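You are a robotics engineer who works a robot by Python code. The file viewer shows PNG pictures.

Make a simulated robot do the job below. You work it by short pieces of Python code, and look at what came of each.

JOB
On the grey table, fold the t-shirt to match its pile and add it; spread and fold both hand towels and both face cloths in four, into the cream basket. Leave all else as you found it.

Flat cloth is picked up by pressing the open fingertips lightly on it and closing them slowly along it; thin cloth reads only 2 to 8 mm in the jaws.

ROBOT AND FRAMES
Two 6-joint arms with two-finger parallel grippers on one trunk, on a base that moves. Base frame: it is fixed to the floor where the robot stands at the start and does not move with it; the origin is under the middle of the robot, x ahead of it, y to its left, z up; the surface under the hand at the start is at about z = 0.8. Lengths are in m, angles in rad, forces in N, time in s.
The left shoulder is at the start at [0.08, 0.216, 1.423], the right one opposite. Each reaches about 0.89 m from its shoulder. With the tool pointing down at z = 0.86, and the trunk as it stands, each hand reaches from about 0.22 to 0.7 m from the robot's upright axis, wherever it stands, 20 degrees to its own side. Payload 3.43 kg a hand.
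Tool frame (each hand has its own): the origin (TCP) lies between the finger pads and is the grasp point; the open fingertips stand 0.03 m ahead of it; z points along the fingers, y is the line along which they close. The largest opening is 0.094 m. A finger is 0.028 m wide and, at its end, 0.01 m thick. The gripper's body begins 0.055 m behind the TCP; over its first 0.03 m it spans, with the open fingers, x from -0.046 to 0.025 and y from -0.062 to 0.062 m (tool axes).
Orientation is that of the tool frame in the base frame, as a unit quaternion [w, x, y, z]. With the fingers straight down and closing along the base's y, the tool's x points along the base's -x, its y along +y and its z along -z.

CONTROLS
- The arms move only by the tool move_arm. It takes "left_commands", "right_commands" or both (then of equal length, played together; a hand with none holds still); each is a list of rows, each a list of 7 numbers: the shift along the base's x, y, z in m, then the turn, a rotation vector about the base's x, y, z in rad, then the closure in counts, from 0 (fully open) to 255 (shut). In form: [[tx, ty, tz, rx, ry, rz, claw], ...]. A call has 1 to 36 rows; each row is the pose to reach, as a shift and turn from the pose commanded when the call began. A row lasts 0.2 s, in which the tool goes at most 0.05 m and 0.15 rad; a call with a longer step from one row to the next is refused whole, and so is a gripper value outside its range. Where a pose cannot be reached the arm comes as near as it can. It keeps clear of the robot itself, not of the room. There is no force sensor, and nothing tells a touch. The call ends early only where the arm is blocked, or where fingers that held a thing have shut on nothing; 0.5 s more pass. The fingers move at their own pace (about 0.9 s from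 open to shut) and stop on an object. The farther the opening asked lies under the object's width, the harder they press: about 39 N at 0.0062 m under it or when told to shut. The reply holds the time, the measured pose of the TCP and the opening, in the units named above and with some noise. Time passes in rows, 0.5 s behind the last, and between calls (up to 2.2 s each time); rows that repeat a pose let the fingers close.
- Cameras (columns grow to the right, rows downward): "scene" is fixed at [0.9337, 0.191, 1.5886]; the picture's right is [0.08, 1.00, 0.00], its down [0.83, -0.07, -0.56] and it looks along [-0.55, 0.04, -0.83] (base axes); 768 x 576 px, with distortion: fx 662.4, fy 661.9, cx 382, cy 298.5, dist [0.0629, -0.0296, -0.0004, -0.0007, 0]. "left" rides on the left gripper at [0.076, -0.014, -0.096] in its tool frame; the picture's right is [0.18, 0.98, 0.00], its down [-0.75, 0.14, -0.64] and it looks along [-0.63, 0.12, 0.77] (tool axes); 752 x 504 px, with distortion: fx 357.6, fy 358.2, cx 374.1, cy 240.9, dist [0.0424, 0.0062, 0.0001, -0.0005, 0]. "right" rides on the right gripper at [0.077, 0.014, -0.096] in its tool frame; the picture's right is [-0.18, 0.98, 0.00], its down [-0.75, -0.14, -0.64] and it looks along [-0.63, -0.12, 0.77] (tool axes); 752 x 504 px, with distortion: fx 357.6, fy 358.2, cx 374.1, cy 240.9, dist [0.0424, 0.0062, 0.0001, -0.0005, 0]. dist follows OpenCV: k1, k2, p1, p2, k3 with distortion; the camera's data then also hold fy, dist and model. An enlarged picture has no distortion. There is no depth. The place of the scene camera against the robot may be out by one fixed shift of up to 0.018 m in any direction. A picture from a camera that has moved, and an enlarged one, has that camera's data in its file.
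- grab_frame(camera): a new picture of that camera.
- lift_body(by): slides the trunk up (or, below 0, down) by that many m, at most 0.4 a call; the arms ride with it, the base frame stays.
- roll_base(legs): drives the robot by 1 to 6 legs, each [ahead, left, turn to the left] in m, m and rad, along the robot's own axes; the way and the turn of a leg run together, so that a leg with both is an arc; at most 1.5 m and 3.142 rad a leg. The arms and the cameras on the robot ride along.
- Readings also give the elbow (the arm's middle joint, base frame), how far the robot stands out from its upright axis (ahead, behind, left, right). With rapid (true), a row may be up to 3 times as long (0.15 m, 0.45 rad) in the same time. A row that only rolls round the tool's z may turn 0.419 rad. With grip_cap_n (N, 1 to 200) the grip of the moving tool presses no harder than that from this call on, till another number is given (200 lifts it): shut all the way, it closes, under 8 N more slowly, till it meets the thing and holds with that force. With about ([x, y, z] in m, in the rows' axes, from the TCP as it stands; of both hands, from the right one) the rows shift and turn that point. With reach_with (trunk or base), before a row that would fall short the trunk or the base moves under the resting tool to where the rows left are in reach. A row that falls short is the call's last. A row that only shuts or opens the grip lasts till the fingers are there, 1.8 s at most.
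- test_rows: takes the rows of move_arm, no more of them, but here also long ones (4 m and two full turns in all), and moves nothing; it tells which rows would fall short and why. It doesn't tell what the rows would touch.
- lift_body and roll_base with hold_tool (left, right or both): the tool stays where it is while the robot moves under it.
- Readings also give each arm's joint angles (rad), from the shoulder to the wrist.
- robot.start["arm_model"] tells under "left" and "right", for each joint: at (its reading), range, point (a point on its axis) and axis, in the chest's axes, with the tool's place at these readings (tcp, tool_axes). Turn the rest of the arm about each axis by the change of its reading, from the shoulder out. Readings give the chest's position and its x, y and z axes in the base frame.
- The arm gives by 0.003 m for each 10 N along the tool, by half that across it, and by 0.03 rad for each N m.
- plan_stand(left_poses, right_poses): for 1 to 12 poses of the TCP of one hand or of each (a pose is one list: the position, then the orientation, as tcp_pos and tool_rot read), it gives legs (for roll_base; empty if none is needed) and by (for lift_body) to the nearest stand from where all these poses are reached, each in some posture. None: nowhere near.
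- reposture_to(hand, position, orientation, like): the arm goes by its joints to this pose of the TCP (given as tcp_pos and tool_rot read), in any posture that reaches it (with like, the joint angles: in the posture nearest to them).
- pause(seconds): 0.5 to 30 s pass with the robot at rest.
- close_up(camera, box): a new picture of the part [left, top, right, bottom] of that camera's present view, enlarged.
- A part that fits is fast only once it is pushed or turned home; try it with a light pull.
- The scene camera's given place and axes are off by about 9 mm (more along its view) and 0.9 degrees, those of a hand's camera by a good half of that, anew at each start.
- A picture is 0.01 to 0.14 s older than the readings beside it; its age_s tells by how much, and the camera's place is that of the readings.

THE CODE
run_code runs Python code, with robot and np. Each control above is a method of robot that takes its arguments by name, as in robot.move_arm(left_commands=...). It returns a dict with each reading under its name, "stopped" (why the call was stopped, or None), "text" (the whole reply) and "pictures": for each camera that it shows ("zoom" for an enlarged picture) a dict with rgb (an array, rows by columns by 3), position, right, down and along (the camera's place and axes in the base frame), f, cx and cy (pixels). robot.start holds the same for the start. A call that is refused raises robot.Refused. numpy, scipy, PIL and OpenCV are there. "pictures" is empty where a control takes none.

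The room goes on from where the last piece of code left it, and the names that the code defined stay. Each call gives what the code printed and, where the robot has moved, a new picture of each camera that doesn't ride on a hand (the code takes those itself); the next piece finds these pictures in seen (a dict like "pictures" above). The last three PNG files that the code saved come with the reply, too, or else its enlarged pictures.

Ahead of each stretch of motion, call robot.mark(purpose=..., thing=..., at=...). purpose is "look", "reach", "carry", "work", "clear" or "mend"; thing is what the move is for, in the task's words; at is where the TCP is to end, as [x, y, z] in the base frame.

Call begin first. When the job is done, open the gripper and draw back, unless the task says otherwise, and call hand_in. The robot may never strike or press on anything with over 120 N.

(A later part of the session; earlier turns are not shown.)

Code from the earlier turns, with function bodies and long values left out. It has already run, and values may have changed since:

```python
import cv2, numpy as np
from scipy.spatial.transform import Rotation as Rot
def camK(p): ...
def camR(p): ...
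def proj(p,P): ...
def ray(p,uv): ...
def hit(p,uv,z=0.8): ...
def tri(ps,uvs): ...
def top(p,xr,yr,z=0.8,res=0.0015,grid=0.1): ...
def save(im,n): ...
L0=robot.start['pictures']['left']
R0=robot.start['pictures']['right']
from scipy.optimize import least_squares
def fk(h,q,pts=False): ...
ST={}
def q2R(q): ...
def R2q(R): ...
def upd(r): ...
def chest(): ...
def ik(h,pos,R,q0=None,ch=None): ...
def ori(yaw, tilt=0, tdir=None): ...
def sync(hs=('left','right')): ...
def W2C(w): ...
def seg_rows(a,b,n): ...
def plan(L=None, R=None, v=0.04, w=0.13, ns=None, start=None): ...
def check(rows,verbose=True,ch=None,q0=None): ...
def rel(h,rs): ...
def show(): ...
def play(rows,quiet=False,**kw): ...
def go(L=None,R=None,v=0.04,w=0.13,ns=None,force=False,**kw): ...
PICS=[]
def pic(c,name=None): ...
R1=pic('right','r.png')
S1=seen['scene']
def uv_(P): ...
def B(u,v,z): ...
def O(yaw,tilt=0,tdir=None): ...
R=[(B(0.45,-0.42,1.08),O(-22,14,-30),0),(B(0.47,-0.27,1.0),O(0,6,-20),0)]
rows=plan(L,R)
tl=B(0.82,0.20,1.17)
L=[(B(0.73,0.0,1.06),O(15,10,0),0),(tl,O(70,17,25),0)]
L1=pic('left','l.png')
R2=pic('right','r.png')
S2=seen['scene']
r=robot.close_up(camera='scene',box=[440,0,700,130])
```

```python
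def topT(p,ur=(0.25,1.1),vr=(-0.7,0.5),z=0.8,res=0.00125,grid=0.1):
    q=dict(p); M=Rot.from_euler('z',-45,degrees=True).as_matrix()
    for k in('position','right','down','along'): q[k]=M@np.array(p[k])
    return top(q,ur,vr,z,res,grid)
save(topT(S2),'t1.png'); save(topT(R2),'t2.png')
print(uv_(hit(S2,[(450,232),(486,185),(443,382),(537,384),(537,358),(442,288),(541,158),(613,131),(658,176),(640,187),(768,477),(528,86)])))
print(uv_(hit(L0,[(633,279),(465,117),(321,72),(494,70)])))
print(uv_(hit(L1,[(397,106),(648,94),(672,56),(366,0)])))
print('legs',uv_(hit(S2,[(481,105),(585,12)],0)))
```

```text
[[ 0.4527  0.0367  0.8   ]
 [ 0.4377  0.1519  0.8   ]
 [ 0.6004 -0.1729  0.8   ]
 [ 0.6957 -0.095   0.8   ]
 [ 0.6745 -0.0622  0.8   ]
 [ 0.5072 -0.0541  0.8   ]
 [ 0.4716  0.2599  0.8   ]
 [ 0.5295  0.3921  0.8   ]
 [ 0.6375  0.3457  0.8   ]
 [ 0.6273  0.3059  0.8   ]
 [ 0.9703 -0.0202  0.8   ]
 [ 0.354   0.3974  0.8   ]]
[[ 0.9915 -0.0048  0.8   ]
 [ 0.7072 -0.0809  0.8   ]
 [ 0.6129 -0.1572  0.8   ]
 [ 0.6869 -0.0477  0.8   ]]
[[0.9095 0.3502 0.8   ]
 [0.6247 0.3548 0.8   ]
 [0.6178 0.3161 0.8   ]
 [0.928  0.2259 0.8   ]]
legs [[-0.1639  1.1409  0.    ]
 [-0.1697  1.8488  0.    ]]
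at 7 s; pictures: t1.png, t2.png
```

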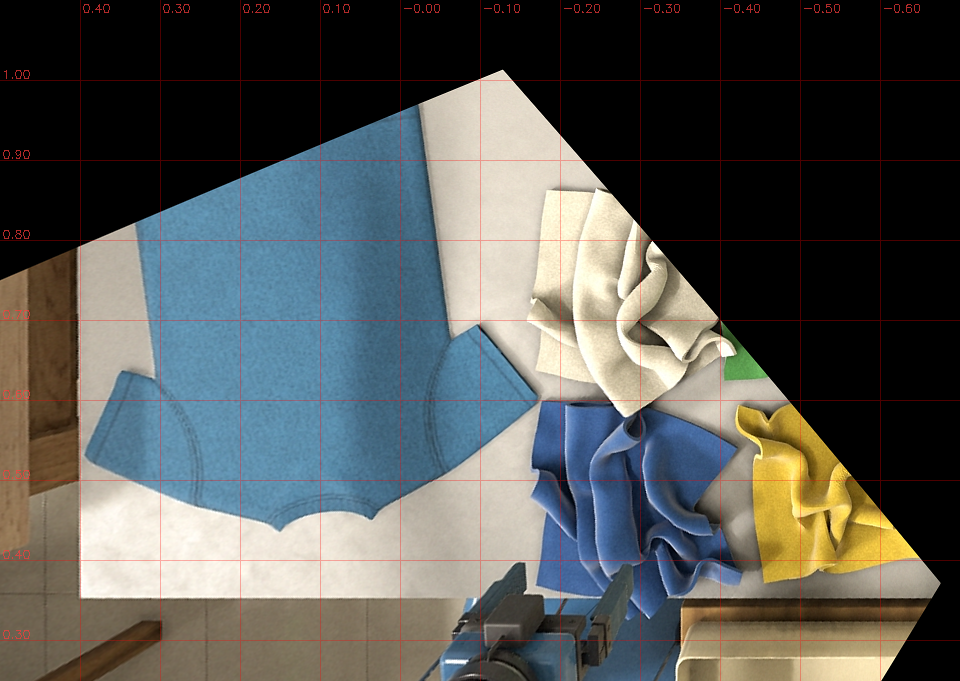

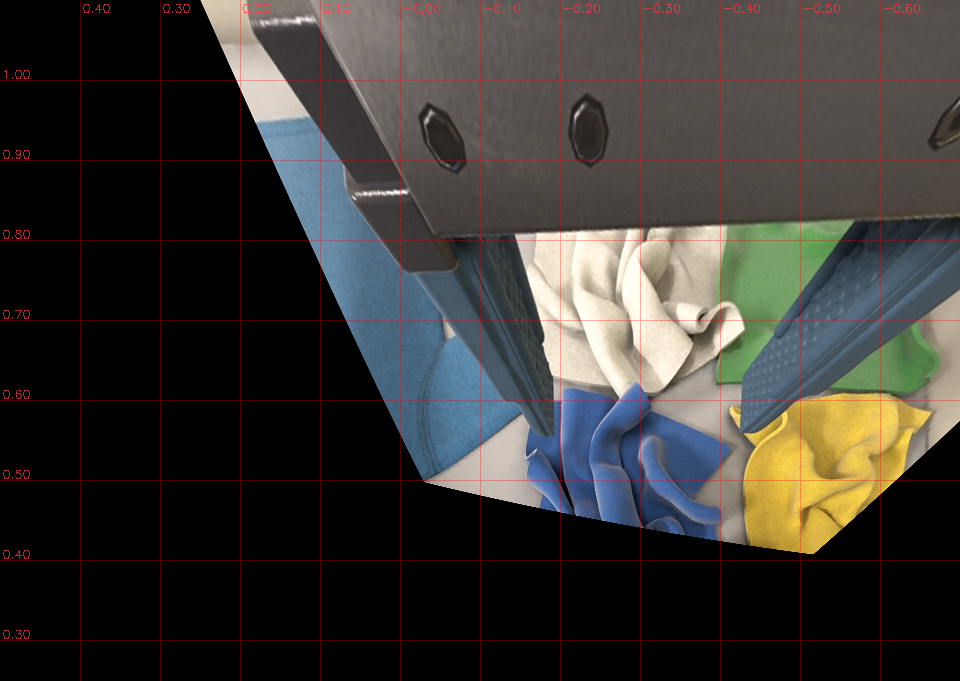

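```python
def base_leg(u,v,hd):
    x0,y0,h0=ST['robot x, y, heading']; cp,cR=chest(); x0,y0=cp[:2]; h0=np.arctan2(cR[1,0],cR[0,0])
    P=B(u,v,0); th=np.radians(hd+45)-h0; th=(th+np.pi)%(2*np.pi)-np.pi
    c,s=np.cos(h0),np.sin(h0); D=np.array([[c,s],[-s,c]])@(P[:2]-[x0,y0])
    if abs(th)>1e-4:
        M=np.array([[np.sin(th),-(1-np.cos(th))],[1-np.cos(th),np.sin(th)]])/th; D=np.linalg.solve(M,D)
    return [float(D[0]),float(D[1]),float(th)]
def where():
    cp,cR=chest(); print('base uv',uv_(cp)[0],'hd',np.degrees(np.arctan2(cR[1,0],cR[0,0]))-45,'out',ST['stands out'], 'L',uv_(ST['left_tcp_pos'])[0],'R',uv_(ST['right_tcp_pos'])[0])
def roll(legs,**kw):
    r=robot.roll_base(legs=legs,**kw); upd(r); sync(); print('stopped',r['stopped']); where(); return r
robot.mark(purpose='reach',thing='t-shirt',at=list(B(0.52,0.26,1.0)))
r=roll([base_leg(0.0,0.12,0)])
print(r['text'])
L2=pic('left','l.png'); R3=pic('right','r.png')
```

```text
stopped None
base uv [-0.0005  0.1217  1.4233] hd 0.12964657157790782 out [0.58, 0.37, 0.76, 0.36] L [0.4356 0.8435 1.1701] R [0.5225 0.2637 1.0001]
t: 10.2
left_tcp_pos: [-0.2884, 0.9045, 1.1701]
left_tool_rot: [-0.121, 0.974, -0.171, -0.085]
left_width: 0.094
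left_joint angles: [0.927, 0.812, 0.0, 1.422, -0.093, -1.946, 1.033]
left_elbow: [-0.223, 0.579, 1.201]
right_tcp_pos: [0.183, 0.5559, 1.0001]
right_tool_rot: [-0.049, 0.707, -0.706, -0.022]
right_width: 0.094
right_joint angles: [-0.688, 0.595, 0.0, 1.281, -0.028, -1.772, -0.103]
right_elbow: [0.146, 0.222, 1.144]
trunk travel left (down, up): [-0.755, 0.085]
robot x, y, heading: [-0.0853, 0.0857, 0.787]
stands out: [0.58, 0.37, 0.76, 0.36]
chest position: [-0.0864, 0.0857, 1.4233]
chest axes: [[0.7055, 0.7087, 0.0003], [-0.7087, 0.7055, -0.001], [-0.0009, 0.0005, 1.0]]
at 10 s; pictures: scene, l.png, r.png
```

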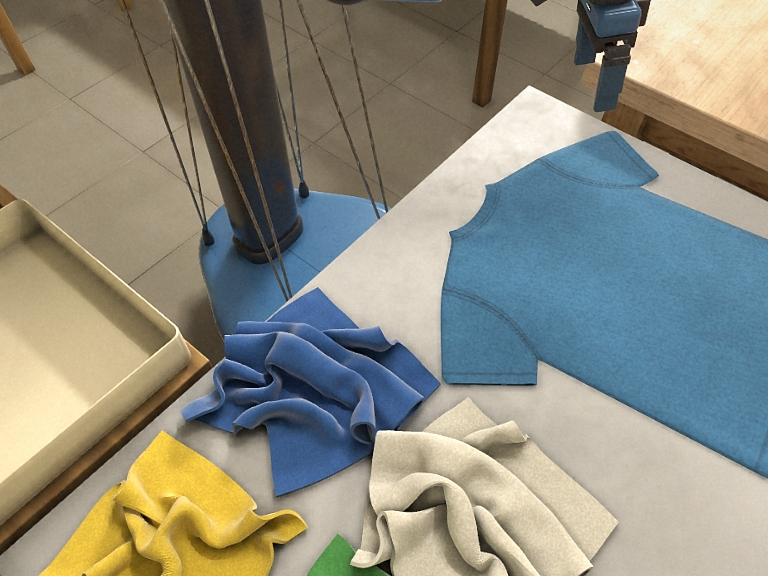

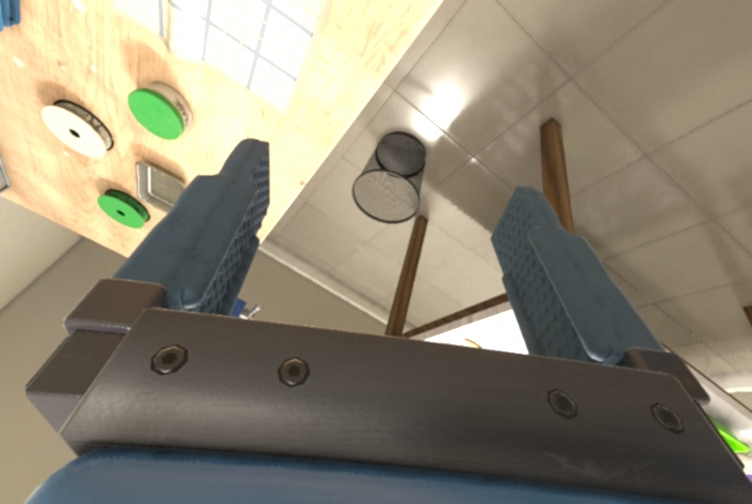

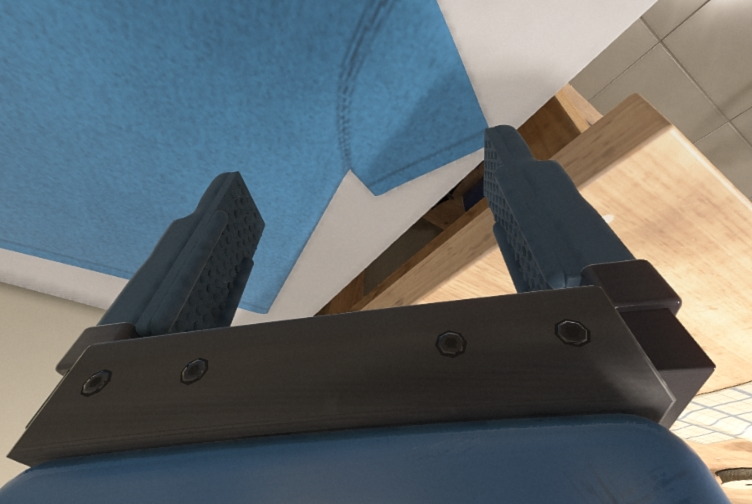

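```python
S3=seen['scene']
print(tri([S3,R3],[(586,60),(672,124)]))
print(uv_(hit(L2,[(0,15),(20,20),(283,108),(322,0),(160,110),(75,130),(265,237),(443,0),(0,185)],0.87)))
print(uv_(hit(R3,[(740,420),(700,410),(735,485)],0.87)))
r=robot.close_up(camera='left',box=[0,0,200,134]); save(r['pictures']['zoom']['rgb'],'z1.png')
save(topT(L2,(0.2,1.15),(0.4,1.8),z=0.87,res=0.0015),'t1.png')
```

```text
(array([0.0221, 0.6024, 0.8904]), [0.002876584047342929, 0.0028765840473429552])
[[0.8322 1.2151 0.87  ]
 [0.8109 1.203  0.87  ]
 [0.5123 1.0722 0.87  ]
 [0.5253 0.9364 0.87  ]
 [0.6491 1.2039 0.87  ]
 [0.7607 1.3555 0.87  ]
 [0.4351 1.3503 0.87  ]
 [0.4349 0.8646 0.87  ]
 [0.9075 1.673  0.87  ]]
[[0.6397 1.0324 0.87  ]
 [0.6569 0.9526 0.87  ]
 [0.8228 1.466  0.87  ]]
at 10 s; pictures: z1.png, t1.png
```

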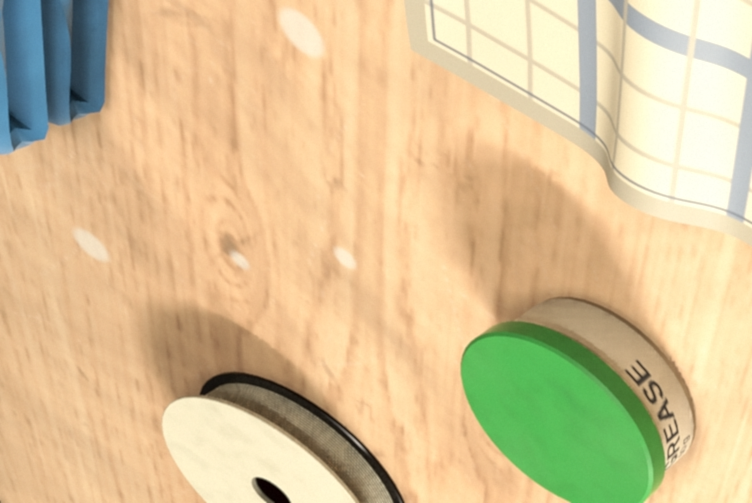

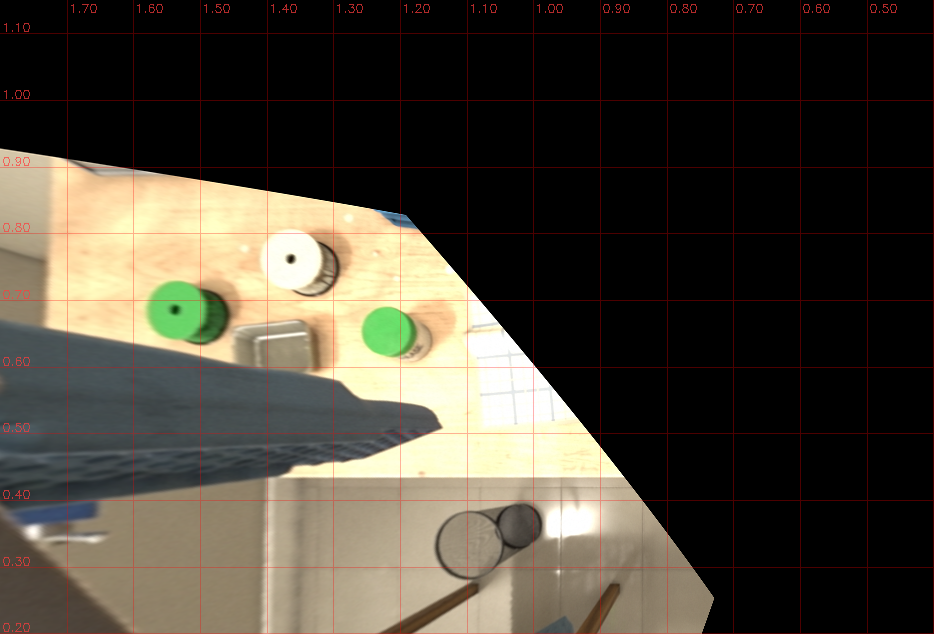

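```python
tl=B(0.66,0.86,1.19)
robot.mark(purpose='look',thing='pile of t-shirts',at=list(tl))
go(L=[(tl,O(36,24,38),0)])
L3=pic('left','l.png')
save(topT(L3,(0.5,1.15),(0.6,1.5),z=0.9,res=0.001),'t1.png')
```

```text
left n 11 bad [(10, 0.014)] maxdq 0.41 qend [ 0.74  1.4   0.    0.22  0.03 -1.18 -0.12]
Traceback (most recent call last):
  File "code14", line 4, in <module>
    go(L=[(tl,O(36,24,38),0)])
    ~~^^^^^^^^^^^^^^^^^^^^^^^^
  File "code5", line 64, in go
    check(rows); raise RuntimeError('unreachable')
                 ^^^^^^^^^^^^^^^^^^^^^^^^^^^^^^^^^
RuntimeError: unreachable
at 10 s; pictures: none, as the robot has not moved
```

```python
tl=B(0.63,0.84,1.19)
robot.mark(purpose='look',thing='pile of t-shirts',at=list(tl))
go(L=[(tl,O(36,24,38),0)])
L3=pic('left','l.png')
save(topT(L3,(0.5,1.15),(0.6,1.5),z=0.9,res=0.001),'t1.png')
```

```text
left [-0.1467  1.0391  1.1908] err [ 0.0018 -0.0003  0.0008] w 0.094 q [0.747, 1.169, 0.0, 0.712, 0.035, -1.459, -0.122]
  right [0.1843 0.5556 0.9999] err [ 0.0013 -0.0003 -0.0002] w 0.094 q [-0.688, 0.595, 0.0, 1.281, -0.028, -1.772, -0.103]
  t 13.0 chest [-0.0849, 0.0854, 1.4233] base [-0.0851, 0.0857, 0.787]
at 13 s; pictures: scene, l.png, t1.png
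```

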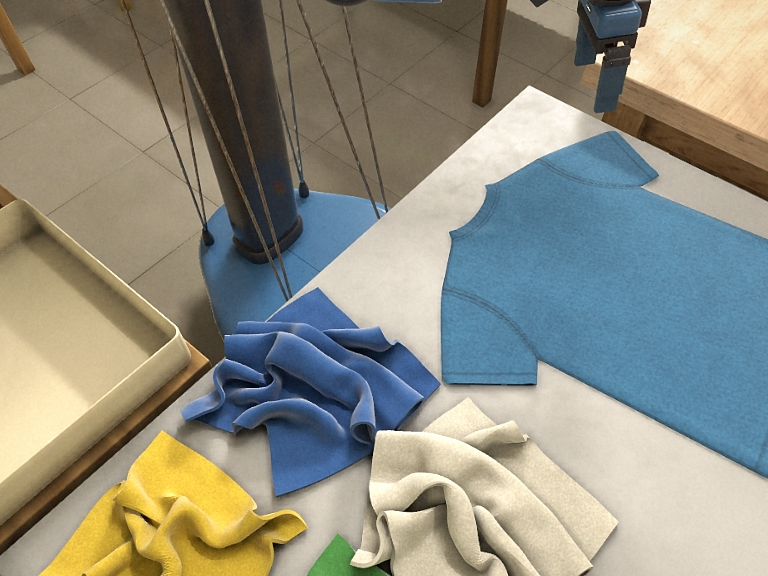

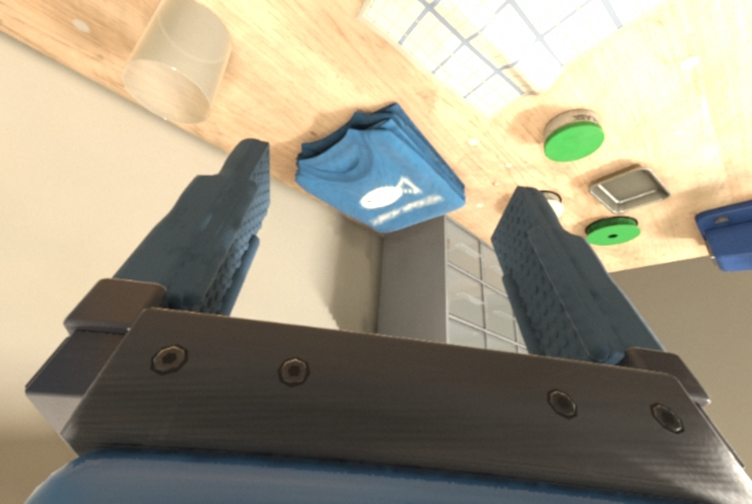

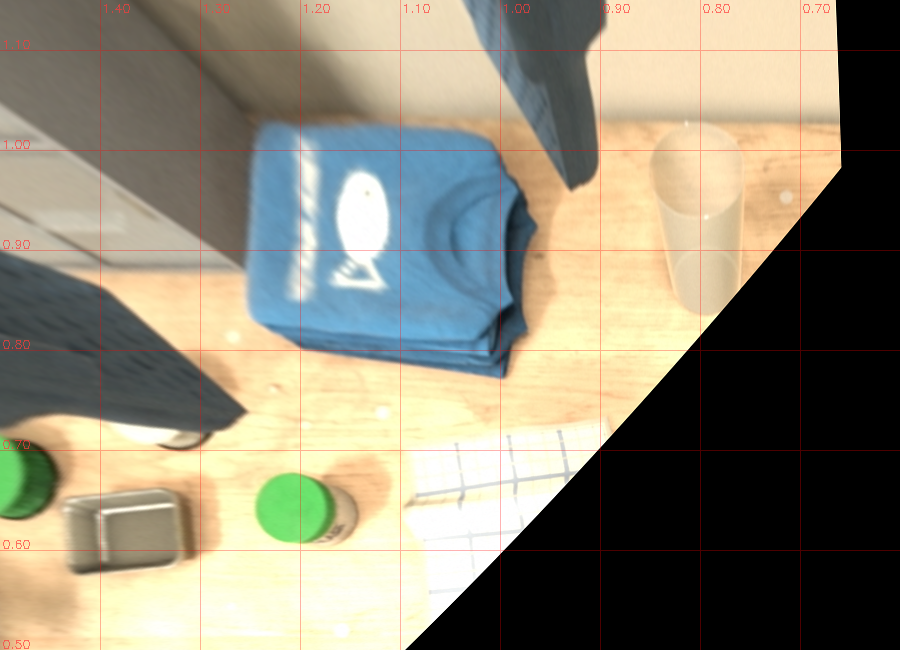

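```python
def zoom(c,box,name=None):
    r=robot.close_up(camera=c,box=[int(b) for b in box]); upd(r); p=r['pictures']['zoom']; PICS.append((c+'z',ST['t'],p))
    if name: save(p['rgb'],name)
    return p
Z1=zoom('left',[270,90,490,240],'z0.png')
save(np.ascontiguousarray(cv2.resize(Z1['rgb'][::-1,::-1],None,fx=1.6,fy=1.6,interpolation=cv2.INTER_CUBIC)),'z1.png')
Z2=zoom('left',[335,92,465,180]); save(np.ascontiguousarray(cv2.resize(Z2['rgb'][::-1,::-1],None,fx=1.4,fy=1.4,interpolation=cv2.INTER_CUBIC)),'z2.png')
save(topT(Z1,(0.7,1.08),(0.9,1.3),z=0.935,res=0.0005,grid=0.05),'t1.png')
```

```text
at 13 s; pictures: z1.png, z2.png, t1.png
```

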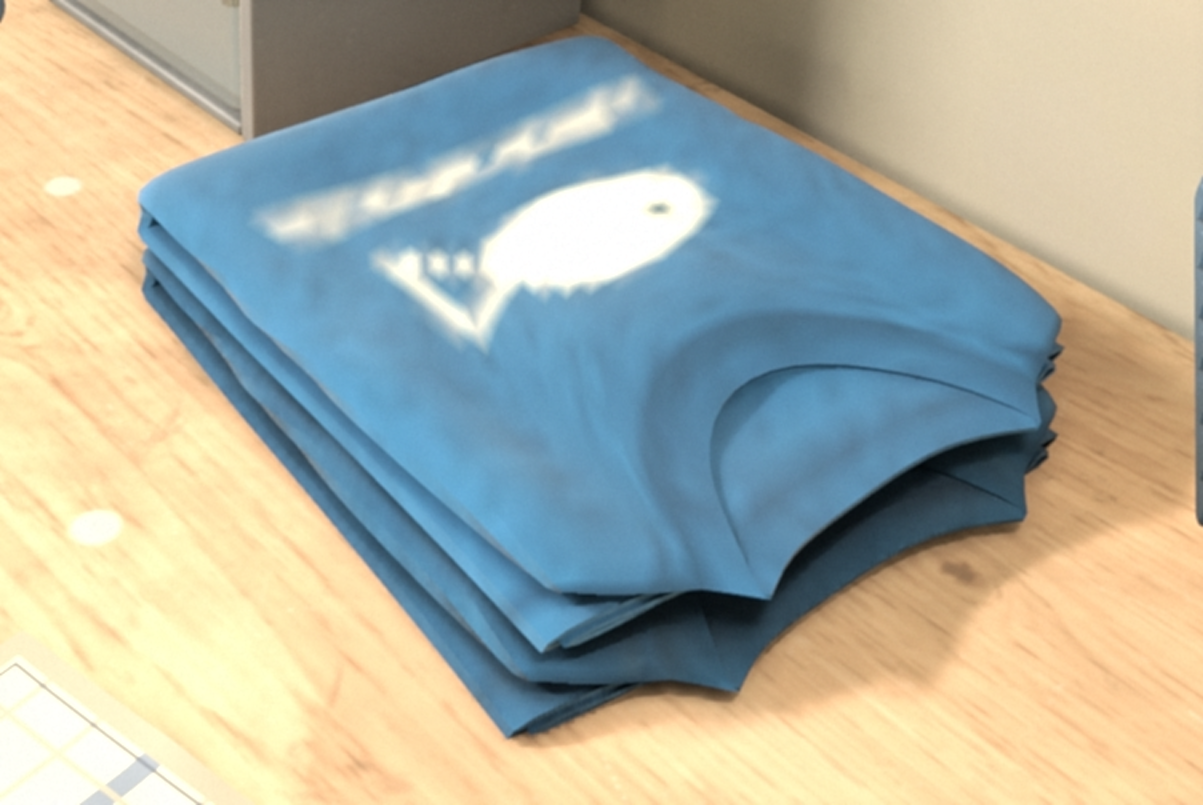

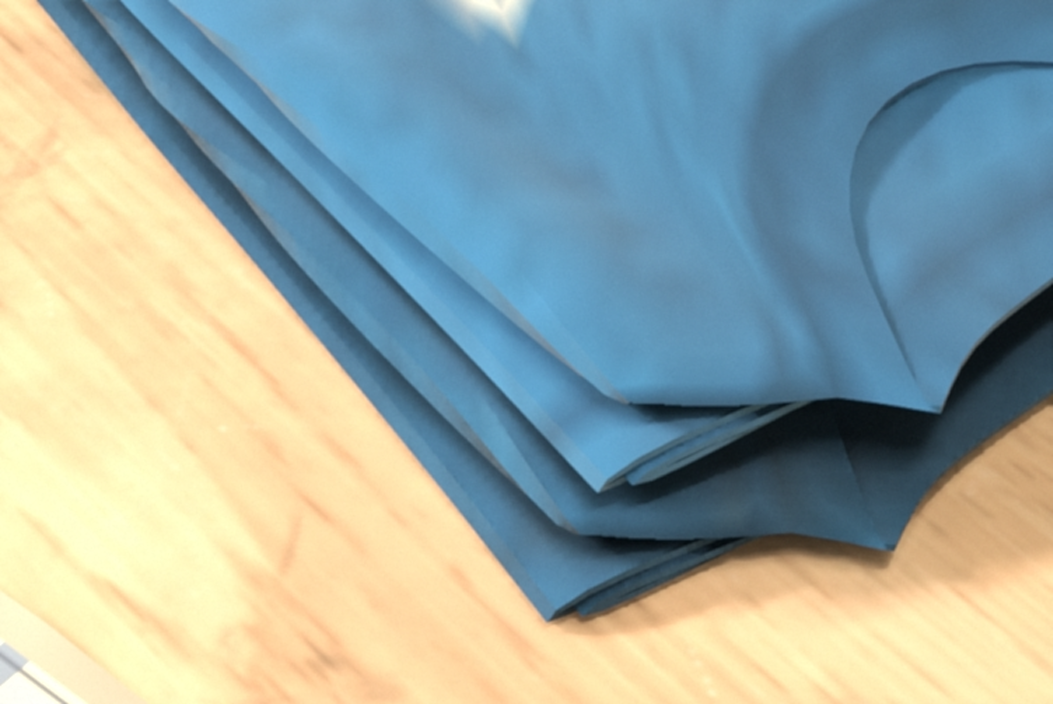

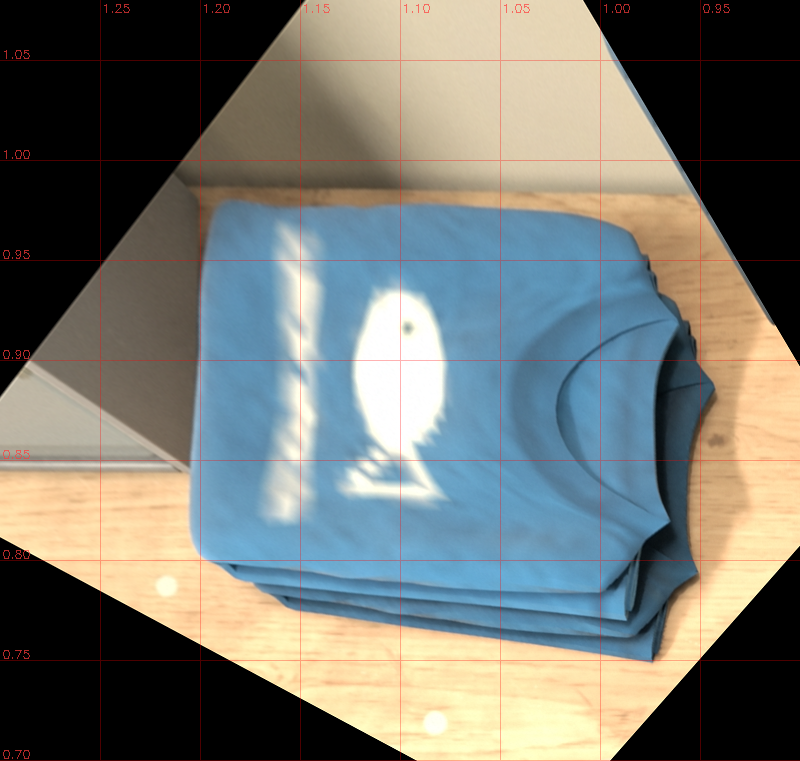

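```python
S3=seen['scene']
def inrobot(p,pose):
    x,y,h=pose; M=Rot.from_euler('z',-h).as_matrix(); q=dict(p)
    q['position']=M@(np.array(p['position'])-[x,y,0])
    for k in('right','down','along'): q[k]=M@np.array(p[k])
    return q
A=inrobot(S2,(0.0003,0.0001,0)); Bq=inrobot(S3,(-0.0849,0.0854,0.787))
print('rear-left anchor',tri([A,Bq],[(332,237),(304,193)]))
for z in (0.15,0.2,0.25,0.3):
    print(z,'\n',hit(Bq,[(304,193),(208,242),(199,255),(222,335),(385,205),(310,191),(272,258)],z)[:,:2].round(3).tolist(), hit(A,[(156,305),(189,335),(348,245)],z)[:,:2].round(3).tolist())
def plane(p,a,b):
    v=ray(p,[a,b]); n=np.cross(v[0],v[1]); n/=np.linalg.norm(n); return n,n@p['position']
def line(p1,p2,zs=(0.2,0.5,0.8,1.1,1.4)):
    for z in zs:
        M=np.array([p1[0][:2],p2[0][:2]]); b=np.array([p1[1]-p1[0][2]*z,p2[1]-p2[0][2]*z]); print('   z',z,np.linalg.solve(M,b))
def mirror(pl): n=pl[0].copy(); n[1]*=-1; return n,pl[1]
print('front rods by symmetry')
line(plane(Bq,(205,0),(290,297)),mirror(plane(Bq,(300,0),(379,216))))
line(plane(Bq,(168,15),(286,299)),mirror(plane(Bq,(344,8),(386,210))))
print('two poses')
line(plane(Bq,(168,15),(286,299)),plane(A,(95,0),(189,335)))
line(plane(Bq,(300,0),(379,216)),plane(A,(190,0),(290,295)))
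for a,b in [((75,132),(545,203)),((121,212),(614,237)),((283,110),(655,5)),((160,113),(574,142))]:
    X,e=tri([L2,L3],[a,b]); print(uv_(X),e)
save(cv2.resize(L3['rgb'][0:260,440:752],None,fx=3,fy=3,interpolation=cv2.INTER_CUBIC),'a.png')
save(cv2.resize(L2['rgb'][0:260,0:340],None,fx=3,fy=3,interpolation=cv2.INTER_CUBIC),'b.png')
r=zoom('scene',[100,0,420,340],'c.png')
```

```text
rear-left anchor (array([-0.1535,  0.1483,  0.265 ]), [0.0047695798969514935, 0.00476957989695153])
0.15 
 [[-0.242, 0.22], [-0.316, -0.083], [-0.3, -0.129], [-0.063, -0.259], [-0.033, 0.338], [-0.234, 0.237], [-0.143, -0.007]] [[-0.051, -0.315], [0.047, -0.224], [-0.21, 0.187]]
0.2 
 [[-0.206, 0.19], [-0.277, -0.102], [-0.262, -0.147], [-0.034, -0.272], [-0.004, 0.304], [-0.199, 0.206], [-0.11, -0.03]] [[-0.016, -0.298], [0.078, -0.21], [-0.17, 0.187]]
0.25 
 [[-0.17, 0.16], [-0.239, -0.122], [-0.224, -0.165], [-0.004, -0.286], [0.025, 0.269], [-0.163, 0.176], [-0.078, -0.052]] [[0.018, -0.28], [0.108, -0.195], [-0.13, 0.187]]
0.3 
 [[-0.134, 0.13], [-0.2, -0.141], [-0.186, -0.183], [0.026, -0.299], [0.054, 0.235], [-0.127, 0.145], [-0.045, -0.074]] [[0.052, -0.263], [0.139, -0.181], [-0.09, 0.187]]
front rods by symmetry
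   z 0.2 [ 0.1455 -0.171 ]
   z 0.5 [ 0.0713 -0.1381]
   z 0.8 [-0.0029 -0.1052]
   z 1.1 [-0.077  -0.0723]
   z 1.4 [-0.1512 -0.0393]
   z 0.2 [ 0.1513 -0.1693]
   z 0.5 [ 0.0858 -0.1695]
   z 0.8 [ 0.0204 -0.1696]
   z 1.1 [-0.0451 -0.1698]
   z 1.4 [-0.1106 -0.17  ]
two poses
   z 0.2 [ 0.1733 -0.1804]
   z 0.5 [ 0.0954 -0.1743]
   z 0.8 [ 0.0175 -0.1682]
   z 1.1 [-0.0604 -0.1621]
   z 1.4 [-0.1383 -0.156 ]
   z 0.2 [0.2453 0.1041]
   z 0.5 [0.1795 0.0655]
   z 0.8 [0.1137 0.027 ]
   z 1.1 [ 0.0479 -0.0116]
   z 1.4 [-0.0179 -0.0501]
[[0.6911 1.2159 0.9653]] [0.0038793665485063566, 0.0038793665485064395]
[[0.655  1.4166 0.9397]] [0.011547784077295366, 0.011547784077295722]
[[0.5238 1.1678 0.7744]] [0.009859477492458734, 0.00985947749245856]
[[0.6305 1.1632 0.9209]] [0.009724238681869057, 0.00972423868186942]
at 13 s; pictures: a.png, b.png, c.png
```

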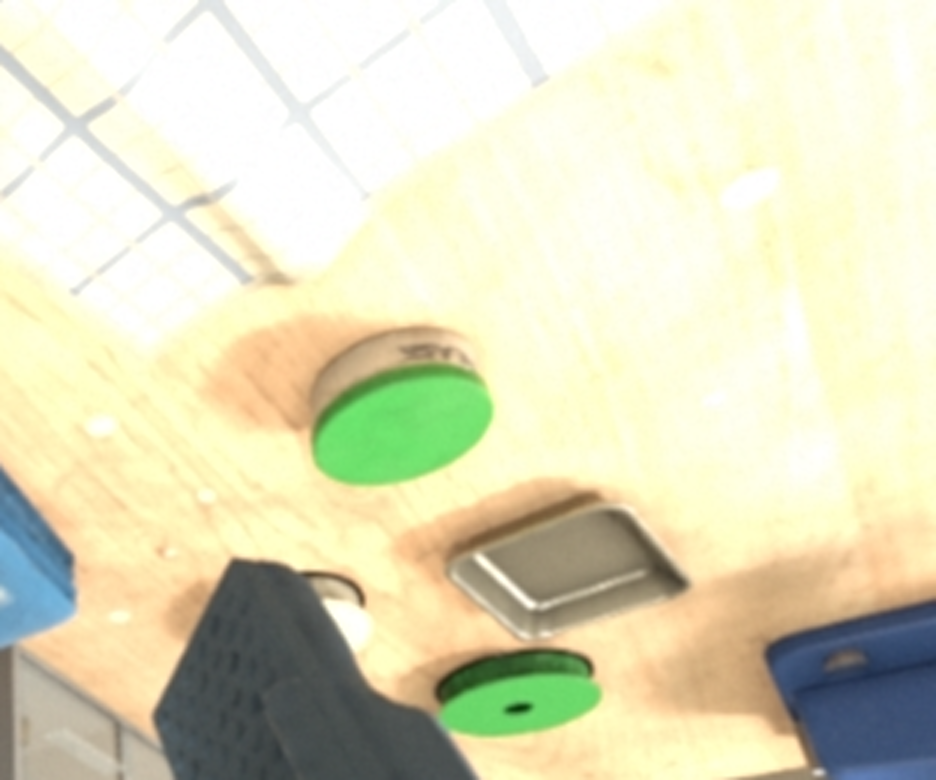

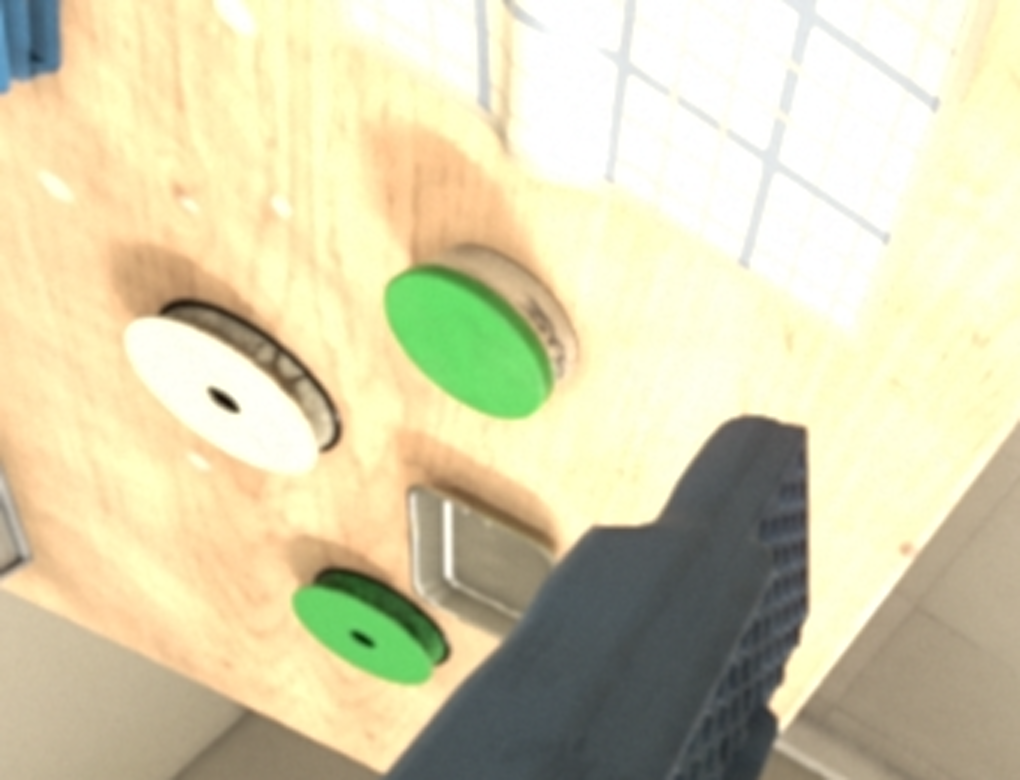

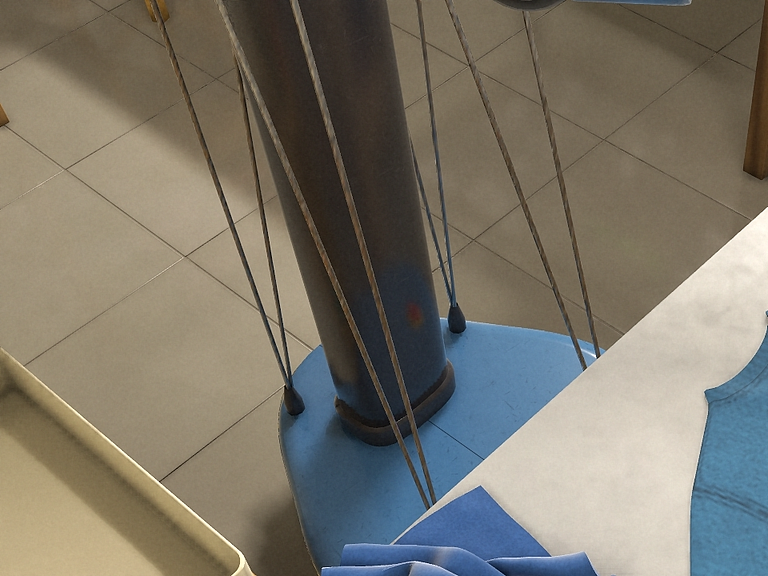

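```python
NOM={'left':(np.array([0.076,-0.014,-0.096]),), 'right':(np.array([0.077,0.014,-0.096]),)}
CAL={'scene':np.zeros(6),'left':np.zeros(6),'right':np.zeros(6)}
def corr(p,c,x=None):
    x=CAL[c] if x is None else x
    R=camR(p); q=dict(p)
    q['position']=np.array(p['position'])+x[:3]@R
    R2=Rot.from_rotvec(x[3:]).as_matrix().T@R
    q['right'],q['down'],q['along']=R2
    return q
VIEWS={'S':(S2,'scene'),'L0':(L0,'left'),'L1':(L1,'left'),'L2':(L2,'left'),'L3':(L3,'left'),'R0':(R0,'right'),'R1':(R1,'right'),'R2':(R2,'right'),'R3':(R3,'right')}
OBS=[
 ('t',{'S':(537,384),'L0':(465,117),'R2':(617,211)}),
 ('t',{'S':(443,382),'L0':(321,72)}),
 ('t',{'S':(537,358),'L0':(494,70)}),
 ('t',{'S':(618,521),'L0':(458,280)}),
 ('t',{'S':(276,496),'L0':(62,174),'R2':(240,153)}),
 ('t',{'S':(468,398),'L0':(353,110)}),
 ('t',{'S':(440,384),'L0':(312,72)}),
 ('t',{'S':(658,176),'L1':(648,94),'R3':(376,195)}),
 ('t',{'S':(640,187),'L1':(672,56),'R3':(351,169)}),
 ('t',{'L1':(397,106),'R3':(268,313)}),
 ('t',{'S':(338,534),'R2':(291,214)}),
 ('t',{'S':(163,431),'R0':(431,249)}),
 ('f',{'S':(306,527),'L0':(121,213),'R2':(264,195)}),
 ('f',{'S':(211,365),'R0':(497,114)}),
 ('w',{'S':(586,60),'R3':(672,124)}),
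 ('f',{'L2':(362/3,638/3),'L3':(440+518/3,708/3)}),
 ('w',{'L2':(280/3,206/3),'L3':(440+206/3,495/3)}),
 ('w',{'L2':(55/3,186/3),'L3':(440+120/3,616/3)}),
 ('w',{'L2':(233/3,14/3),'L3':(440+100/3,427/3)}),
 ('w',{'L2':(485/3,108/3),'L3':(440+248/3,281/3)}),
 ('w',{'L2':(610/3,181/3),'L3':(440+368/3,196/3)}),
 ('w',{'L2':(745/3,266/3),'L3':(440+543/3,82/3)}),
 ('w',{'L2':(624/3,65/3),'L3':(440+298/3,113/3)}),
]
tiles=[]
for k,(ty,ob) in enumerate(OBS[:15]):
    row=[]
    for vname,uv in ob.items():
        im=VIEWS[vname][0]['rgb']; M=np.array([[5,0,60-5*uv[0]],[0,5,60-5*uv[1]]],float)
        t=cv2.warpAffine(im,M,(120,120),flags=cv2.INTER_CUBIC); cv2.drawMarker(t,(60,60),(255,0,0),0,10,1); cv2.putText(t,f'{k}{vname}',(2,12),0,0.45,(255,0,0),1); tiles.append(t)
while len(tiles)%8: tiles.append(np.zeros((120,120,3),np.uint8))
save(np.vstack([np.hstack(tiles[i:i+8]) for i in range(0,len(tiles),8)]),'a.png')
def bundle(OBS,verbose=True):
    P0=np.array([tri([VIEWS[v][0] for v in ob],list(ob.values()))[0] for ty,ob in OBS])
    cs=['scene','left','right']
    def f(x):
        X={c:x[6*i:6*i+6] for i,c in enumerate(cs)}; zt,zw=x[18:20]; P=x[20:].reshape(-1,3); r=[]
        CV={v:corr(p,c,X[c]) for v,(p,c) in VIEWS.items()}
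        for (ty,ob),Pk in zip(OBS,P):
            for v,uv in ob.items(): r+=list((proj(CV[v],Pk)[0]-uv)/1.0)
            if ty=='t': r.append((Pk[2]-zt-0.003)/0.002)
            if ty=='w': r.append((Pk[2]-zw)/0.002)
        r+=list(X['scene']/np.array([.007,.007,.012,.01,.01,.01]))
        for c in('left','right'): r+=list(X[c]/np.array([.003,.003,.005,.006,.006,.006]))
        r.append((zt-0.8)/0.01)
        return np.array(r)
    s=least_squares(f,np.r_[np.zeros(18),0.8,0.88,P0.ravel()],loss='soft_l1',x_scale=0.01)
    for i,c in enumerate(cs): CAL[c]=s.x[6*i:6*i+6]; print(c,CAL[c])
    print('zt,zw',s.x[18:20]); P=s.x[20:].reshape(-1,3)
    CV={v:corr(p,c) for v,(p,c) in VIEWS.items()}
    if verbose:
      for k,((ty,ob),Pk) in enumerate(zip(OBS,P)): print(k,uv_(Pk)[0],{v:(proj(CV[v],Pk)[0]-uv).round(1).tolist() for v,uv in ob.items()})
bundle(OBS)
```

```text
scene [ 0.0153 -0.0102  0.0016 -0.0007 -0.0078  0.0083]
left [-0.0039 -0.0017 -0.0029  0.0051 -0.0155 -0.0075]
right [ 0.0012 -0.001   0.0053 -0.0152 -0.0067  0.0094]
zt,zw [0.8027 0.9017]
0 [ 0.6956 -0.0853  0.8048] {'S': [-0.6, -0.5], 'L0': [0.7, -0.9], 'R2': [-27.8, 13.1]}
1 [ 0.6029 -0.1612  0.8055] {'S': [1.7, 0.1], 'L0': [-0.5, -0.1]}
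2 [ 0.6756 -0.0534  0.8058] {'S': [-0.0, 0.1], 'L0': [0.0, -0.0]}
3 [ 0.8622 -0.1743  0.8066] {'S': [0.1, 0.1], 'L0': [-0.1, -0.3]}
4 [ 0.541  -0.4092  0.8075] {'S': [0.1, -0.1], 'L0': [0.3, 0.6], 'R2': [-0.1, -1.0]}
5 [ 0.6396 -0.1585  0.8044] {'S': [0.5, -0.5], 'L0': [-0.3, 0.2]}
6 [ 0.5995 -0.1668  0.805 ] {'S': [-0.0, -0.3], 'L0': [-0.0, 0.1]}
7 [0.6411 0.3422 0.8109] {'S': [-0.7, 0.4], 'L1': [-0.4, -0.0], 'R3': [0.3, -0.1]}
8 [0.6317 0.3073 0.8065] {'S': [0.0, 1.2], 'L1': [0.2, 0.4], 'R3': [-0.0, -0.1]}
9 [0.9197 0.3397 0.8054] {'L1': [0.1, -0.7], 'R3': [0.5, 0.8]}
10 [ 0.6248 -0.3939  0.8034] {'S': [-0.7, -0.2], 'R2': [0.3, 0.7]}
11 [ 0.3723 -0.4428  0.8054] {'S': [-0.6, 0.0], 'R0': [0.3, -0.1]}
12 [ 0.5933 -0.4109  0.804 ] {'S': [1.2, 0.1], 'L0': [-0.4, 0.1], 'R2': [-0.2, -0.4]}
13 [ 0.3413 -0.3398  0.7942] {'S': [-0.4, 0.2], 'R0': [0.2, -0.1]}
14 [0.4494 0.4048 0.9017] {'S': [0.4, -0.4], 'R3': [-0.1, -0.2]}
15 [0.6758 1.446  0.9233] {'L2': [-0.0, 0.1], 'L3': [-0.0, -0.1]}
16 [0.7296 1.1769 0.9018] {'L2': [0.1, -0.0], 'L3': [-0.1, 0.1]}
17 [0.8168 1.2464 0.9019] {'L2': [0.1, 0.2], 'L3': [-0.4, -0.1]}
18 [0.7422 1.1029 0.9016] {'L2': [-0.1, -0.1], 'L3': [0.2, -0.1]}
19 [0.6597 1.0693 0.9018] {'L2': [0.0, 0.0], 'L3': [-0.0, 0.0]}
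20 [0.6149 1.0621 0.902 ] {'L2': [0.3, 0.0], 'L3': [-0.2, 0.2]}
21 [0.5634 1.0574 0.9017] {'L2': [-0.0, 0.0], 'L3': [-0.0, -0.0]}
22 [0.6195 1.0175 0.9014] {'L2': [-0.1, -0.4], 'L3': [0.5, 0.2]}
at 13 s; pictures: a.png
```

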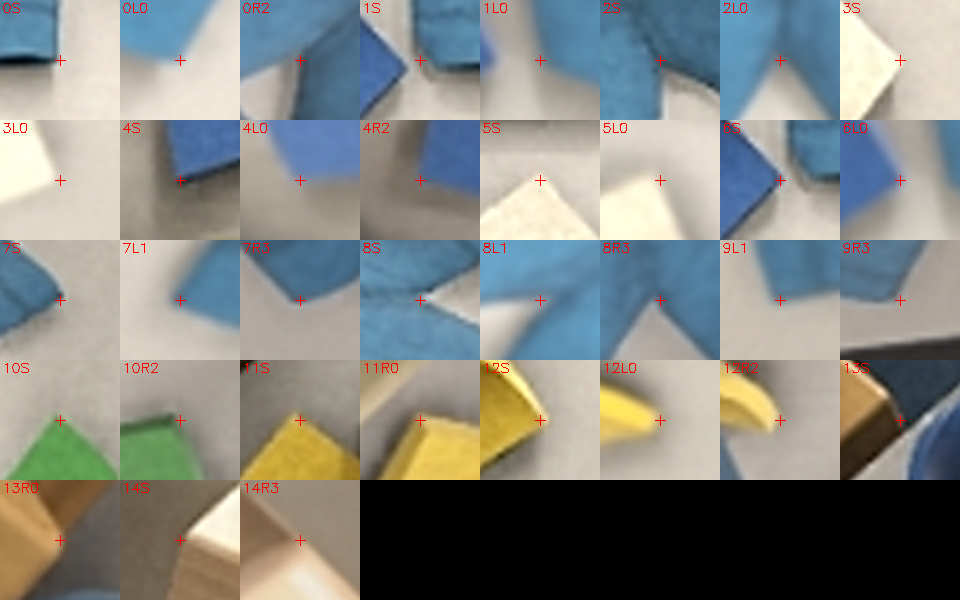

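```python
OBS[0][1].pop('R2'); OBS[1][1]['S']=(443,383); OBS[1][1]['L0']=(321.5,72.5); OBS[4][1]['L0']=(63,174); OBS[9][1]['R3']=(267,313); OBS[11][1]['S']=(162.5,430.5)
bundle(OBS,False)
Zc=corr(Z1,'left')
def unz(pts,s=1.6,shape=Z1['rgb'].shape): return [(shape[1]-1-x/s,shape[0]-1-y/s) for x,y in pts]
print('bottom',uv_(hit(Zc,unz([(512,738),(145,292),(738,691),(1024,518),(1047,456)]),0.905)))
for z in (0.925,0.935,0.945,0.955):
    P=uv_(hit(Zc,unz([(770,598),(1038,428),(555,590),(142,195),(600,40),(1060,320),(545,652)]),z)); print(z,P[:,:2].round(3).tolist(),'collar',np.linalg.norm(P[0]-P[1]).round(4))
Sc=corr(S2,'scene')
print('shirt',uv_(hit(Sc,[(450,232),(486,185),(443,383),(537,384),(537,358),(442,288),(541,158),(613,131),(658,176),(640,187),(768,477)],0.805)))
print(uv_(hit(corr(L0,'left'),[(633,279)],0.805)),uv_(hit(corr(L1,'left'),[(397,106),(366,0)],0.805)))
print('edges',uv_(hit(Sc,[(528,86),(458,150),(210,370),(0,553),(768,200)],0.802)),uv_(hit(corr(L1,'left'),[(322,146),(272,0)],0.802)),uv_(hit(corr(R1,'right'),[(328,0),(484,128),(595,202),(751,124)],0.802)))
save(topT(corr(L3,'left'),(0.4,1.1),(0.6,1.5),z=0.902,res=0.001),'t1.png')
save(topT(Zc,(0.7,1.08),(0.9,1.3),z=0.94,res=0.0005,grid=0.05),'t2.png')
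a=topT(Sc,z=0.805); 
for p,c in[(L1,'left'),(L0,'left'),(R1,'right')]:
    b=topT(corr(p,c),z=0.805,grid=0); m=topT(dict(Sc,rgb=np.full_like(Sc['rgb'],255)),z=0.805,grid=0).sum(2)<700
    mk=np.zeros_like(p['rgb']); mk[:135]=255; mk[:300,280:480]=255
    if p is L0: mk[:280,600:]=255
    if p is R1: mk[:180,540:]=255
    mb=topT(dict(corr(p,c),rgb=mk),z=0.805,grid=0).sum(2)>700
    a[m&mb]=b[m&mb]
save(a,'t3.png')
```

```text
scene [ 0.0104 -0.004   0.0083  0.0026 -0.0007  0.0058]
left [-0.004  -0.0009  0.0005  0.0063 -0.0158 -0.0076]
right [ 0.0018  0.0012  0.0011 -0.0084  0.0014 -0.0017]
zt,zw [0.8011 0.8843]
bottom [[0.7746 0.9819 0.905 ]
 [0.8043 1.1763 0.905 ]
 [0.8231 0.9577 0.905 ]
 [0.9245 0.9479 0.905 ]
 [0.9506 0.9582 0.905 ]]
0.925 [[0.834, 0.96], [0.935, 0.955], [0.798, 0.994], [0.816, 1.194], [0.995, 1.182], [0.981, 0.978], [0.783, 0.982]] collar 0.1014
0.935 [[0.825, 0.954], [0.923, 0.949], [0.79, 0.987], [0.808, 1.181], [0.981, 1.169], [0.968, 0.972], [0.776, 0.975]] collar 0.0982
0.945 [[0.816, 0.948], [0.911, 0.942], [0.783, 0.98], [0.799, 1.167], [0.968, 1.156], [0.955, 0.965], [0.769, 0.968]] collar 0.095
0.955 [[0.808, 0.941], [0.9, 0.936], [0.775, 0.972], [0.791, 1.154], [0.954, 1.143], [0.941, 0.958], [0.762, 0.961]] collar 0.0919
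shirt [[ 0.458   0.0446  0.805 ]
 [ 0.4436  0.1587  0.805 ]
 [ 0.6042 -0.1648  0.805 ]
 [ 0.698  -0.0872  0.805 ]
 [ 0.6771 -0.0547  0.805 ]
 [ 0.5116 -0.0455  0.805 ]
 [ 0.4778  0.2652  0.805 ]
 [ 0.5357  0.3953  0.805 ]
 [ 0.6424  0.3485  0.805 ]
 [ 0.6322  0.3093  0.805 ]
 [ 0.9693 -0.0154  0.805 ]]
[[ 0.9671 -0.0158  0.805 ]] [[0.9207 0.3424 0.805 ]
 [0.9384 0.2195 0.805 ]]
edges [[ 0.3601  0.4058  0.802 ]
 [ 0.3606  0.1962  0.802 ]
 [ 0.3561 -0.3464  0.802 ]
 [ 0.352  -0.6471  0.802 ]
 [ 0.7944  0.4112  0.802 ]] [[1.0538 0.4043 0.802 ]
 [1.0542 0.2074 0.802 ]] [[ 0.4416 -0.6629  0.802 ]
 [ 0.7229 -0.6586  0.802 ]
 [ 1.0513 -0.6331  0.802 ]
 [ 1.05   -0.4089  0.802 ]]
at 13 s; pictures: t1.png, t2.png, t3.png
```

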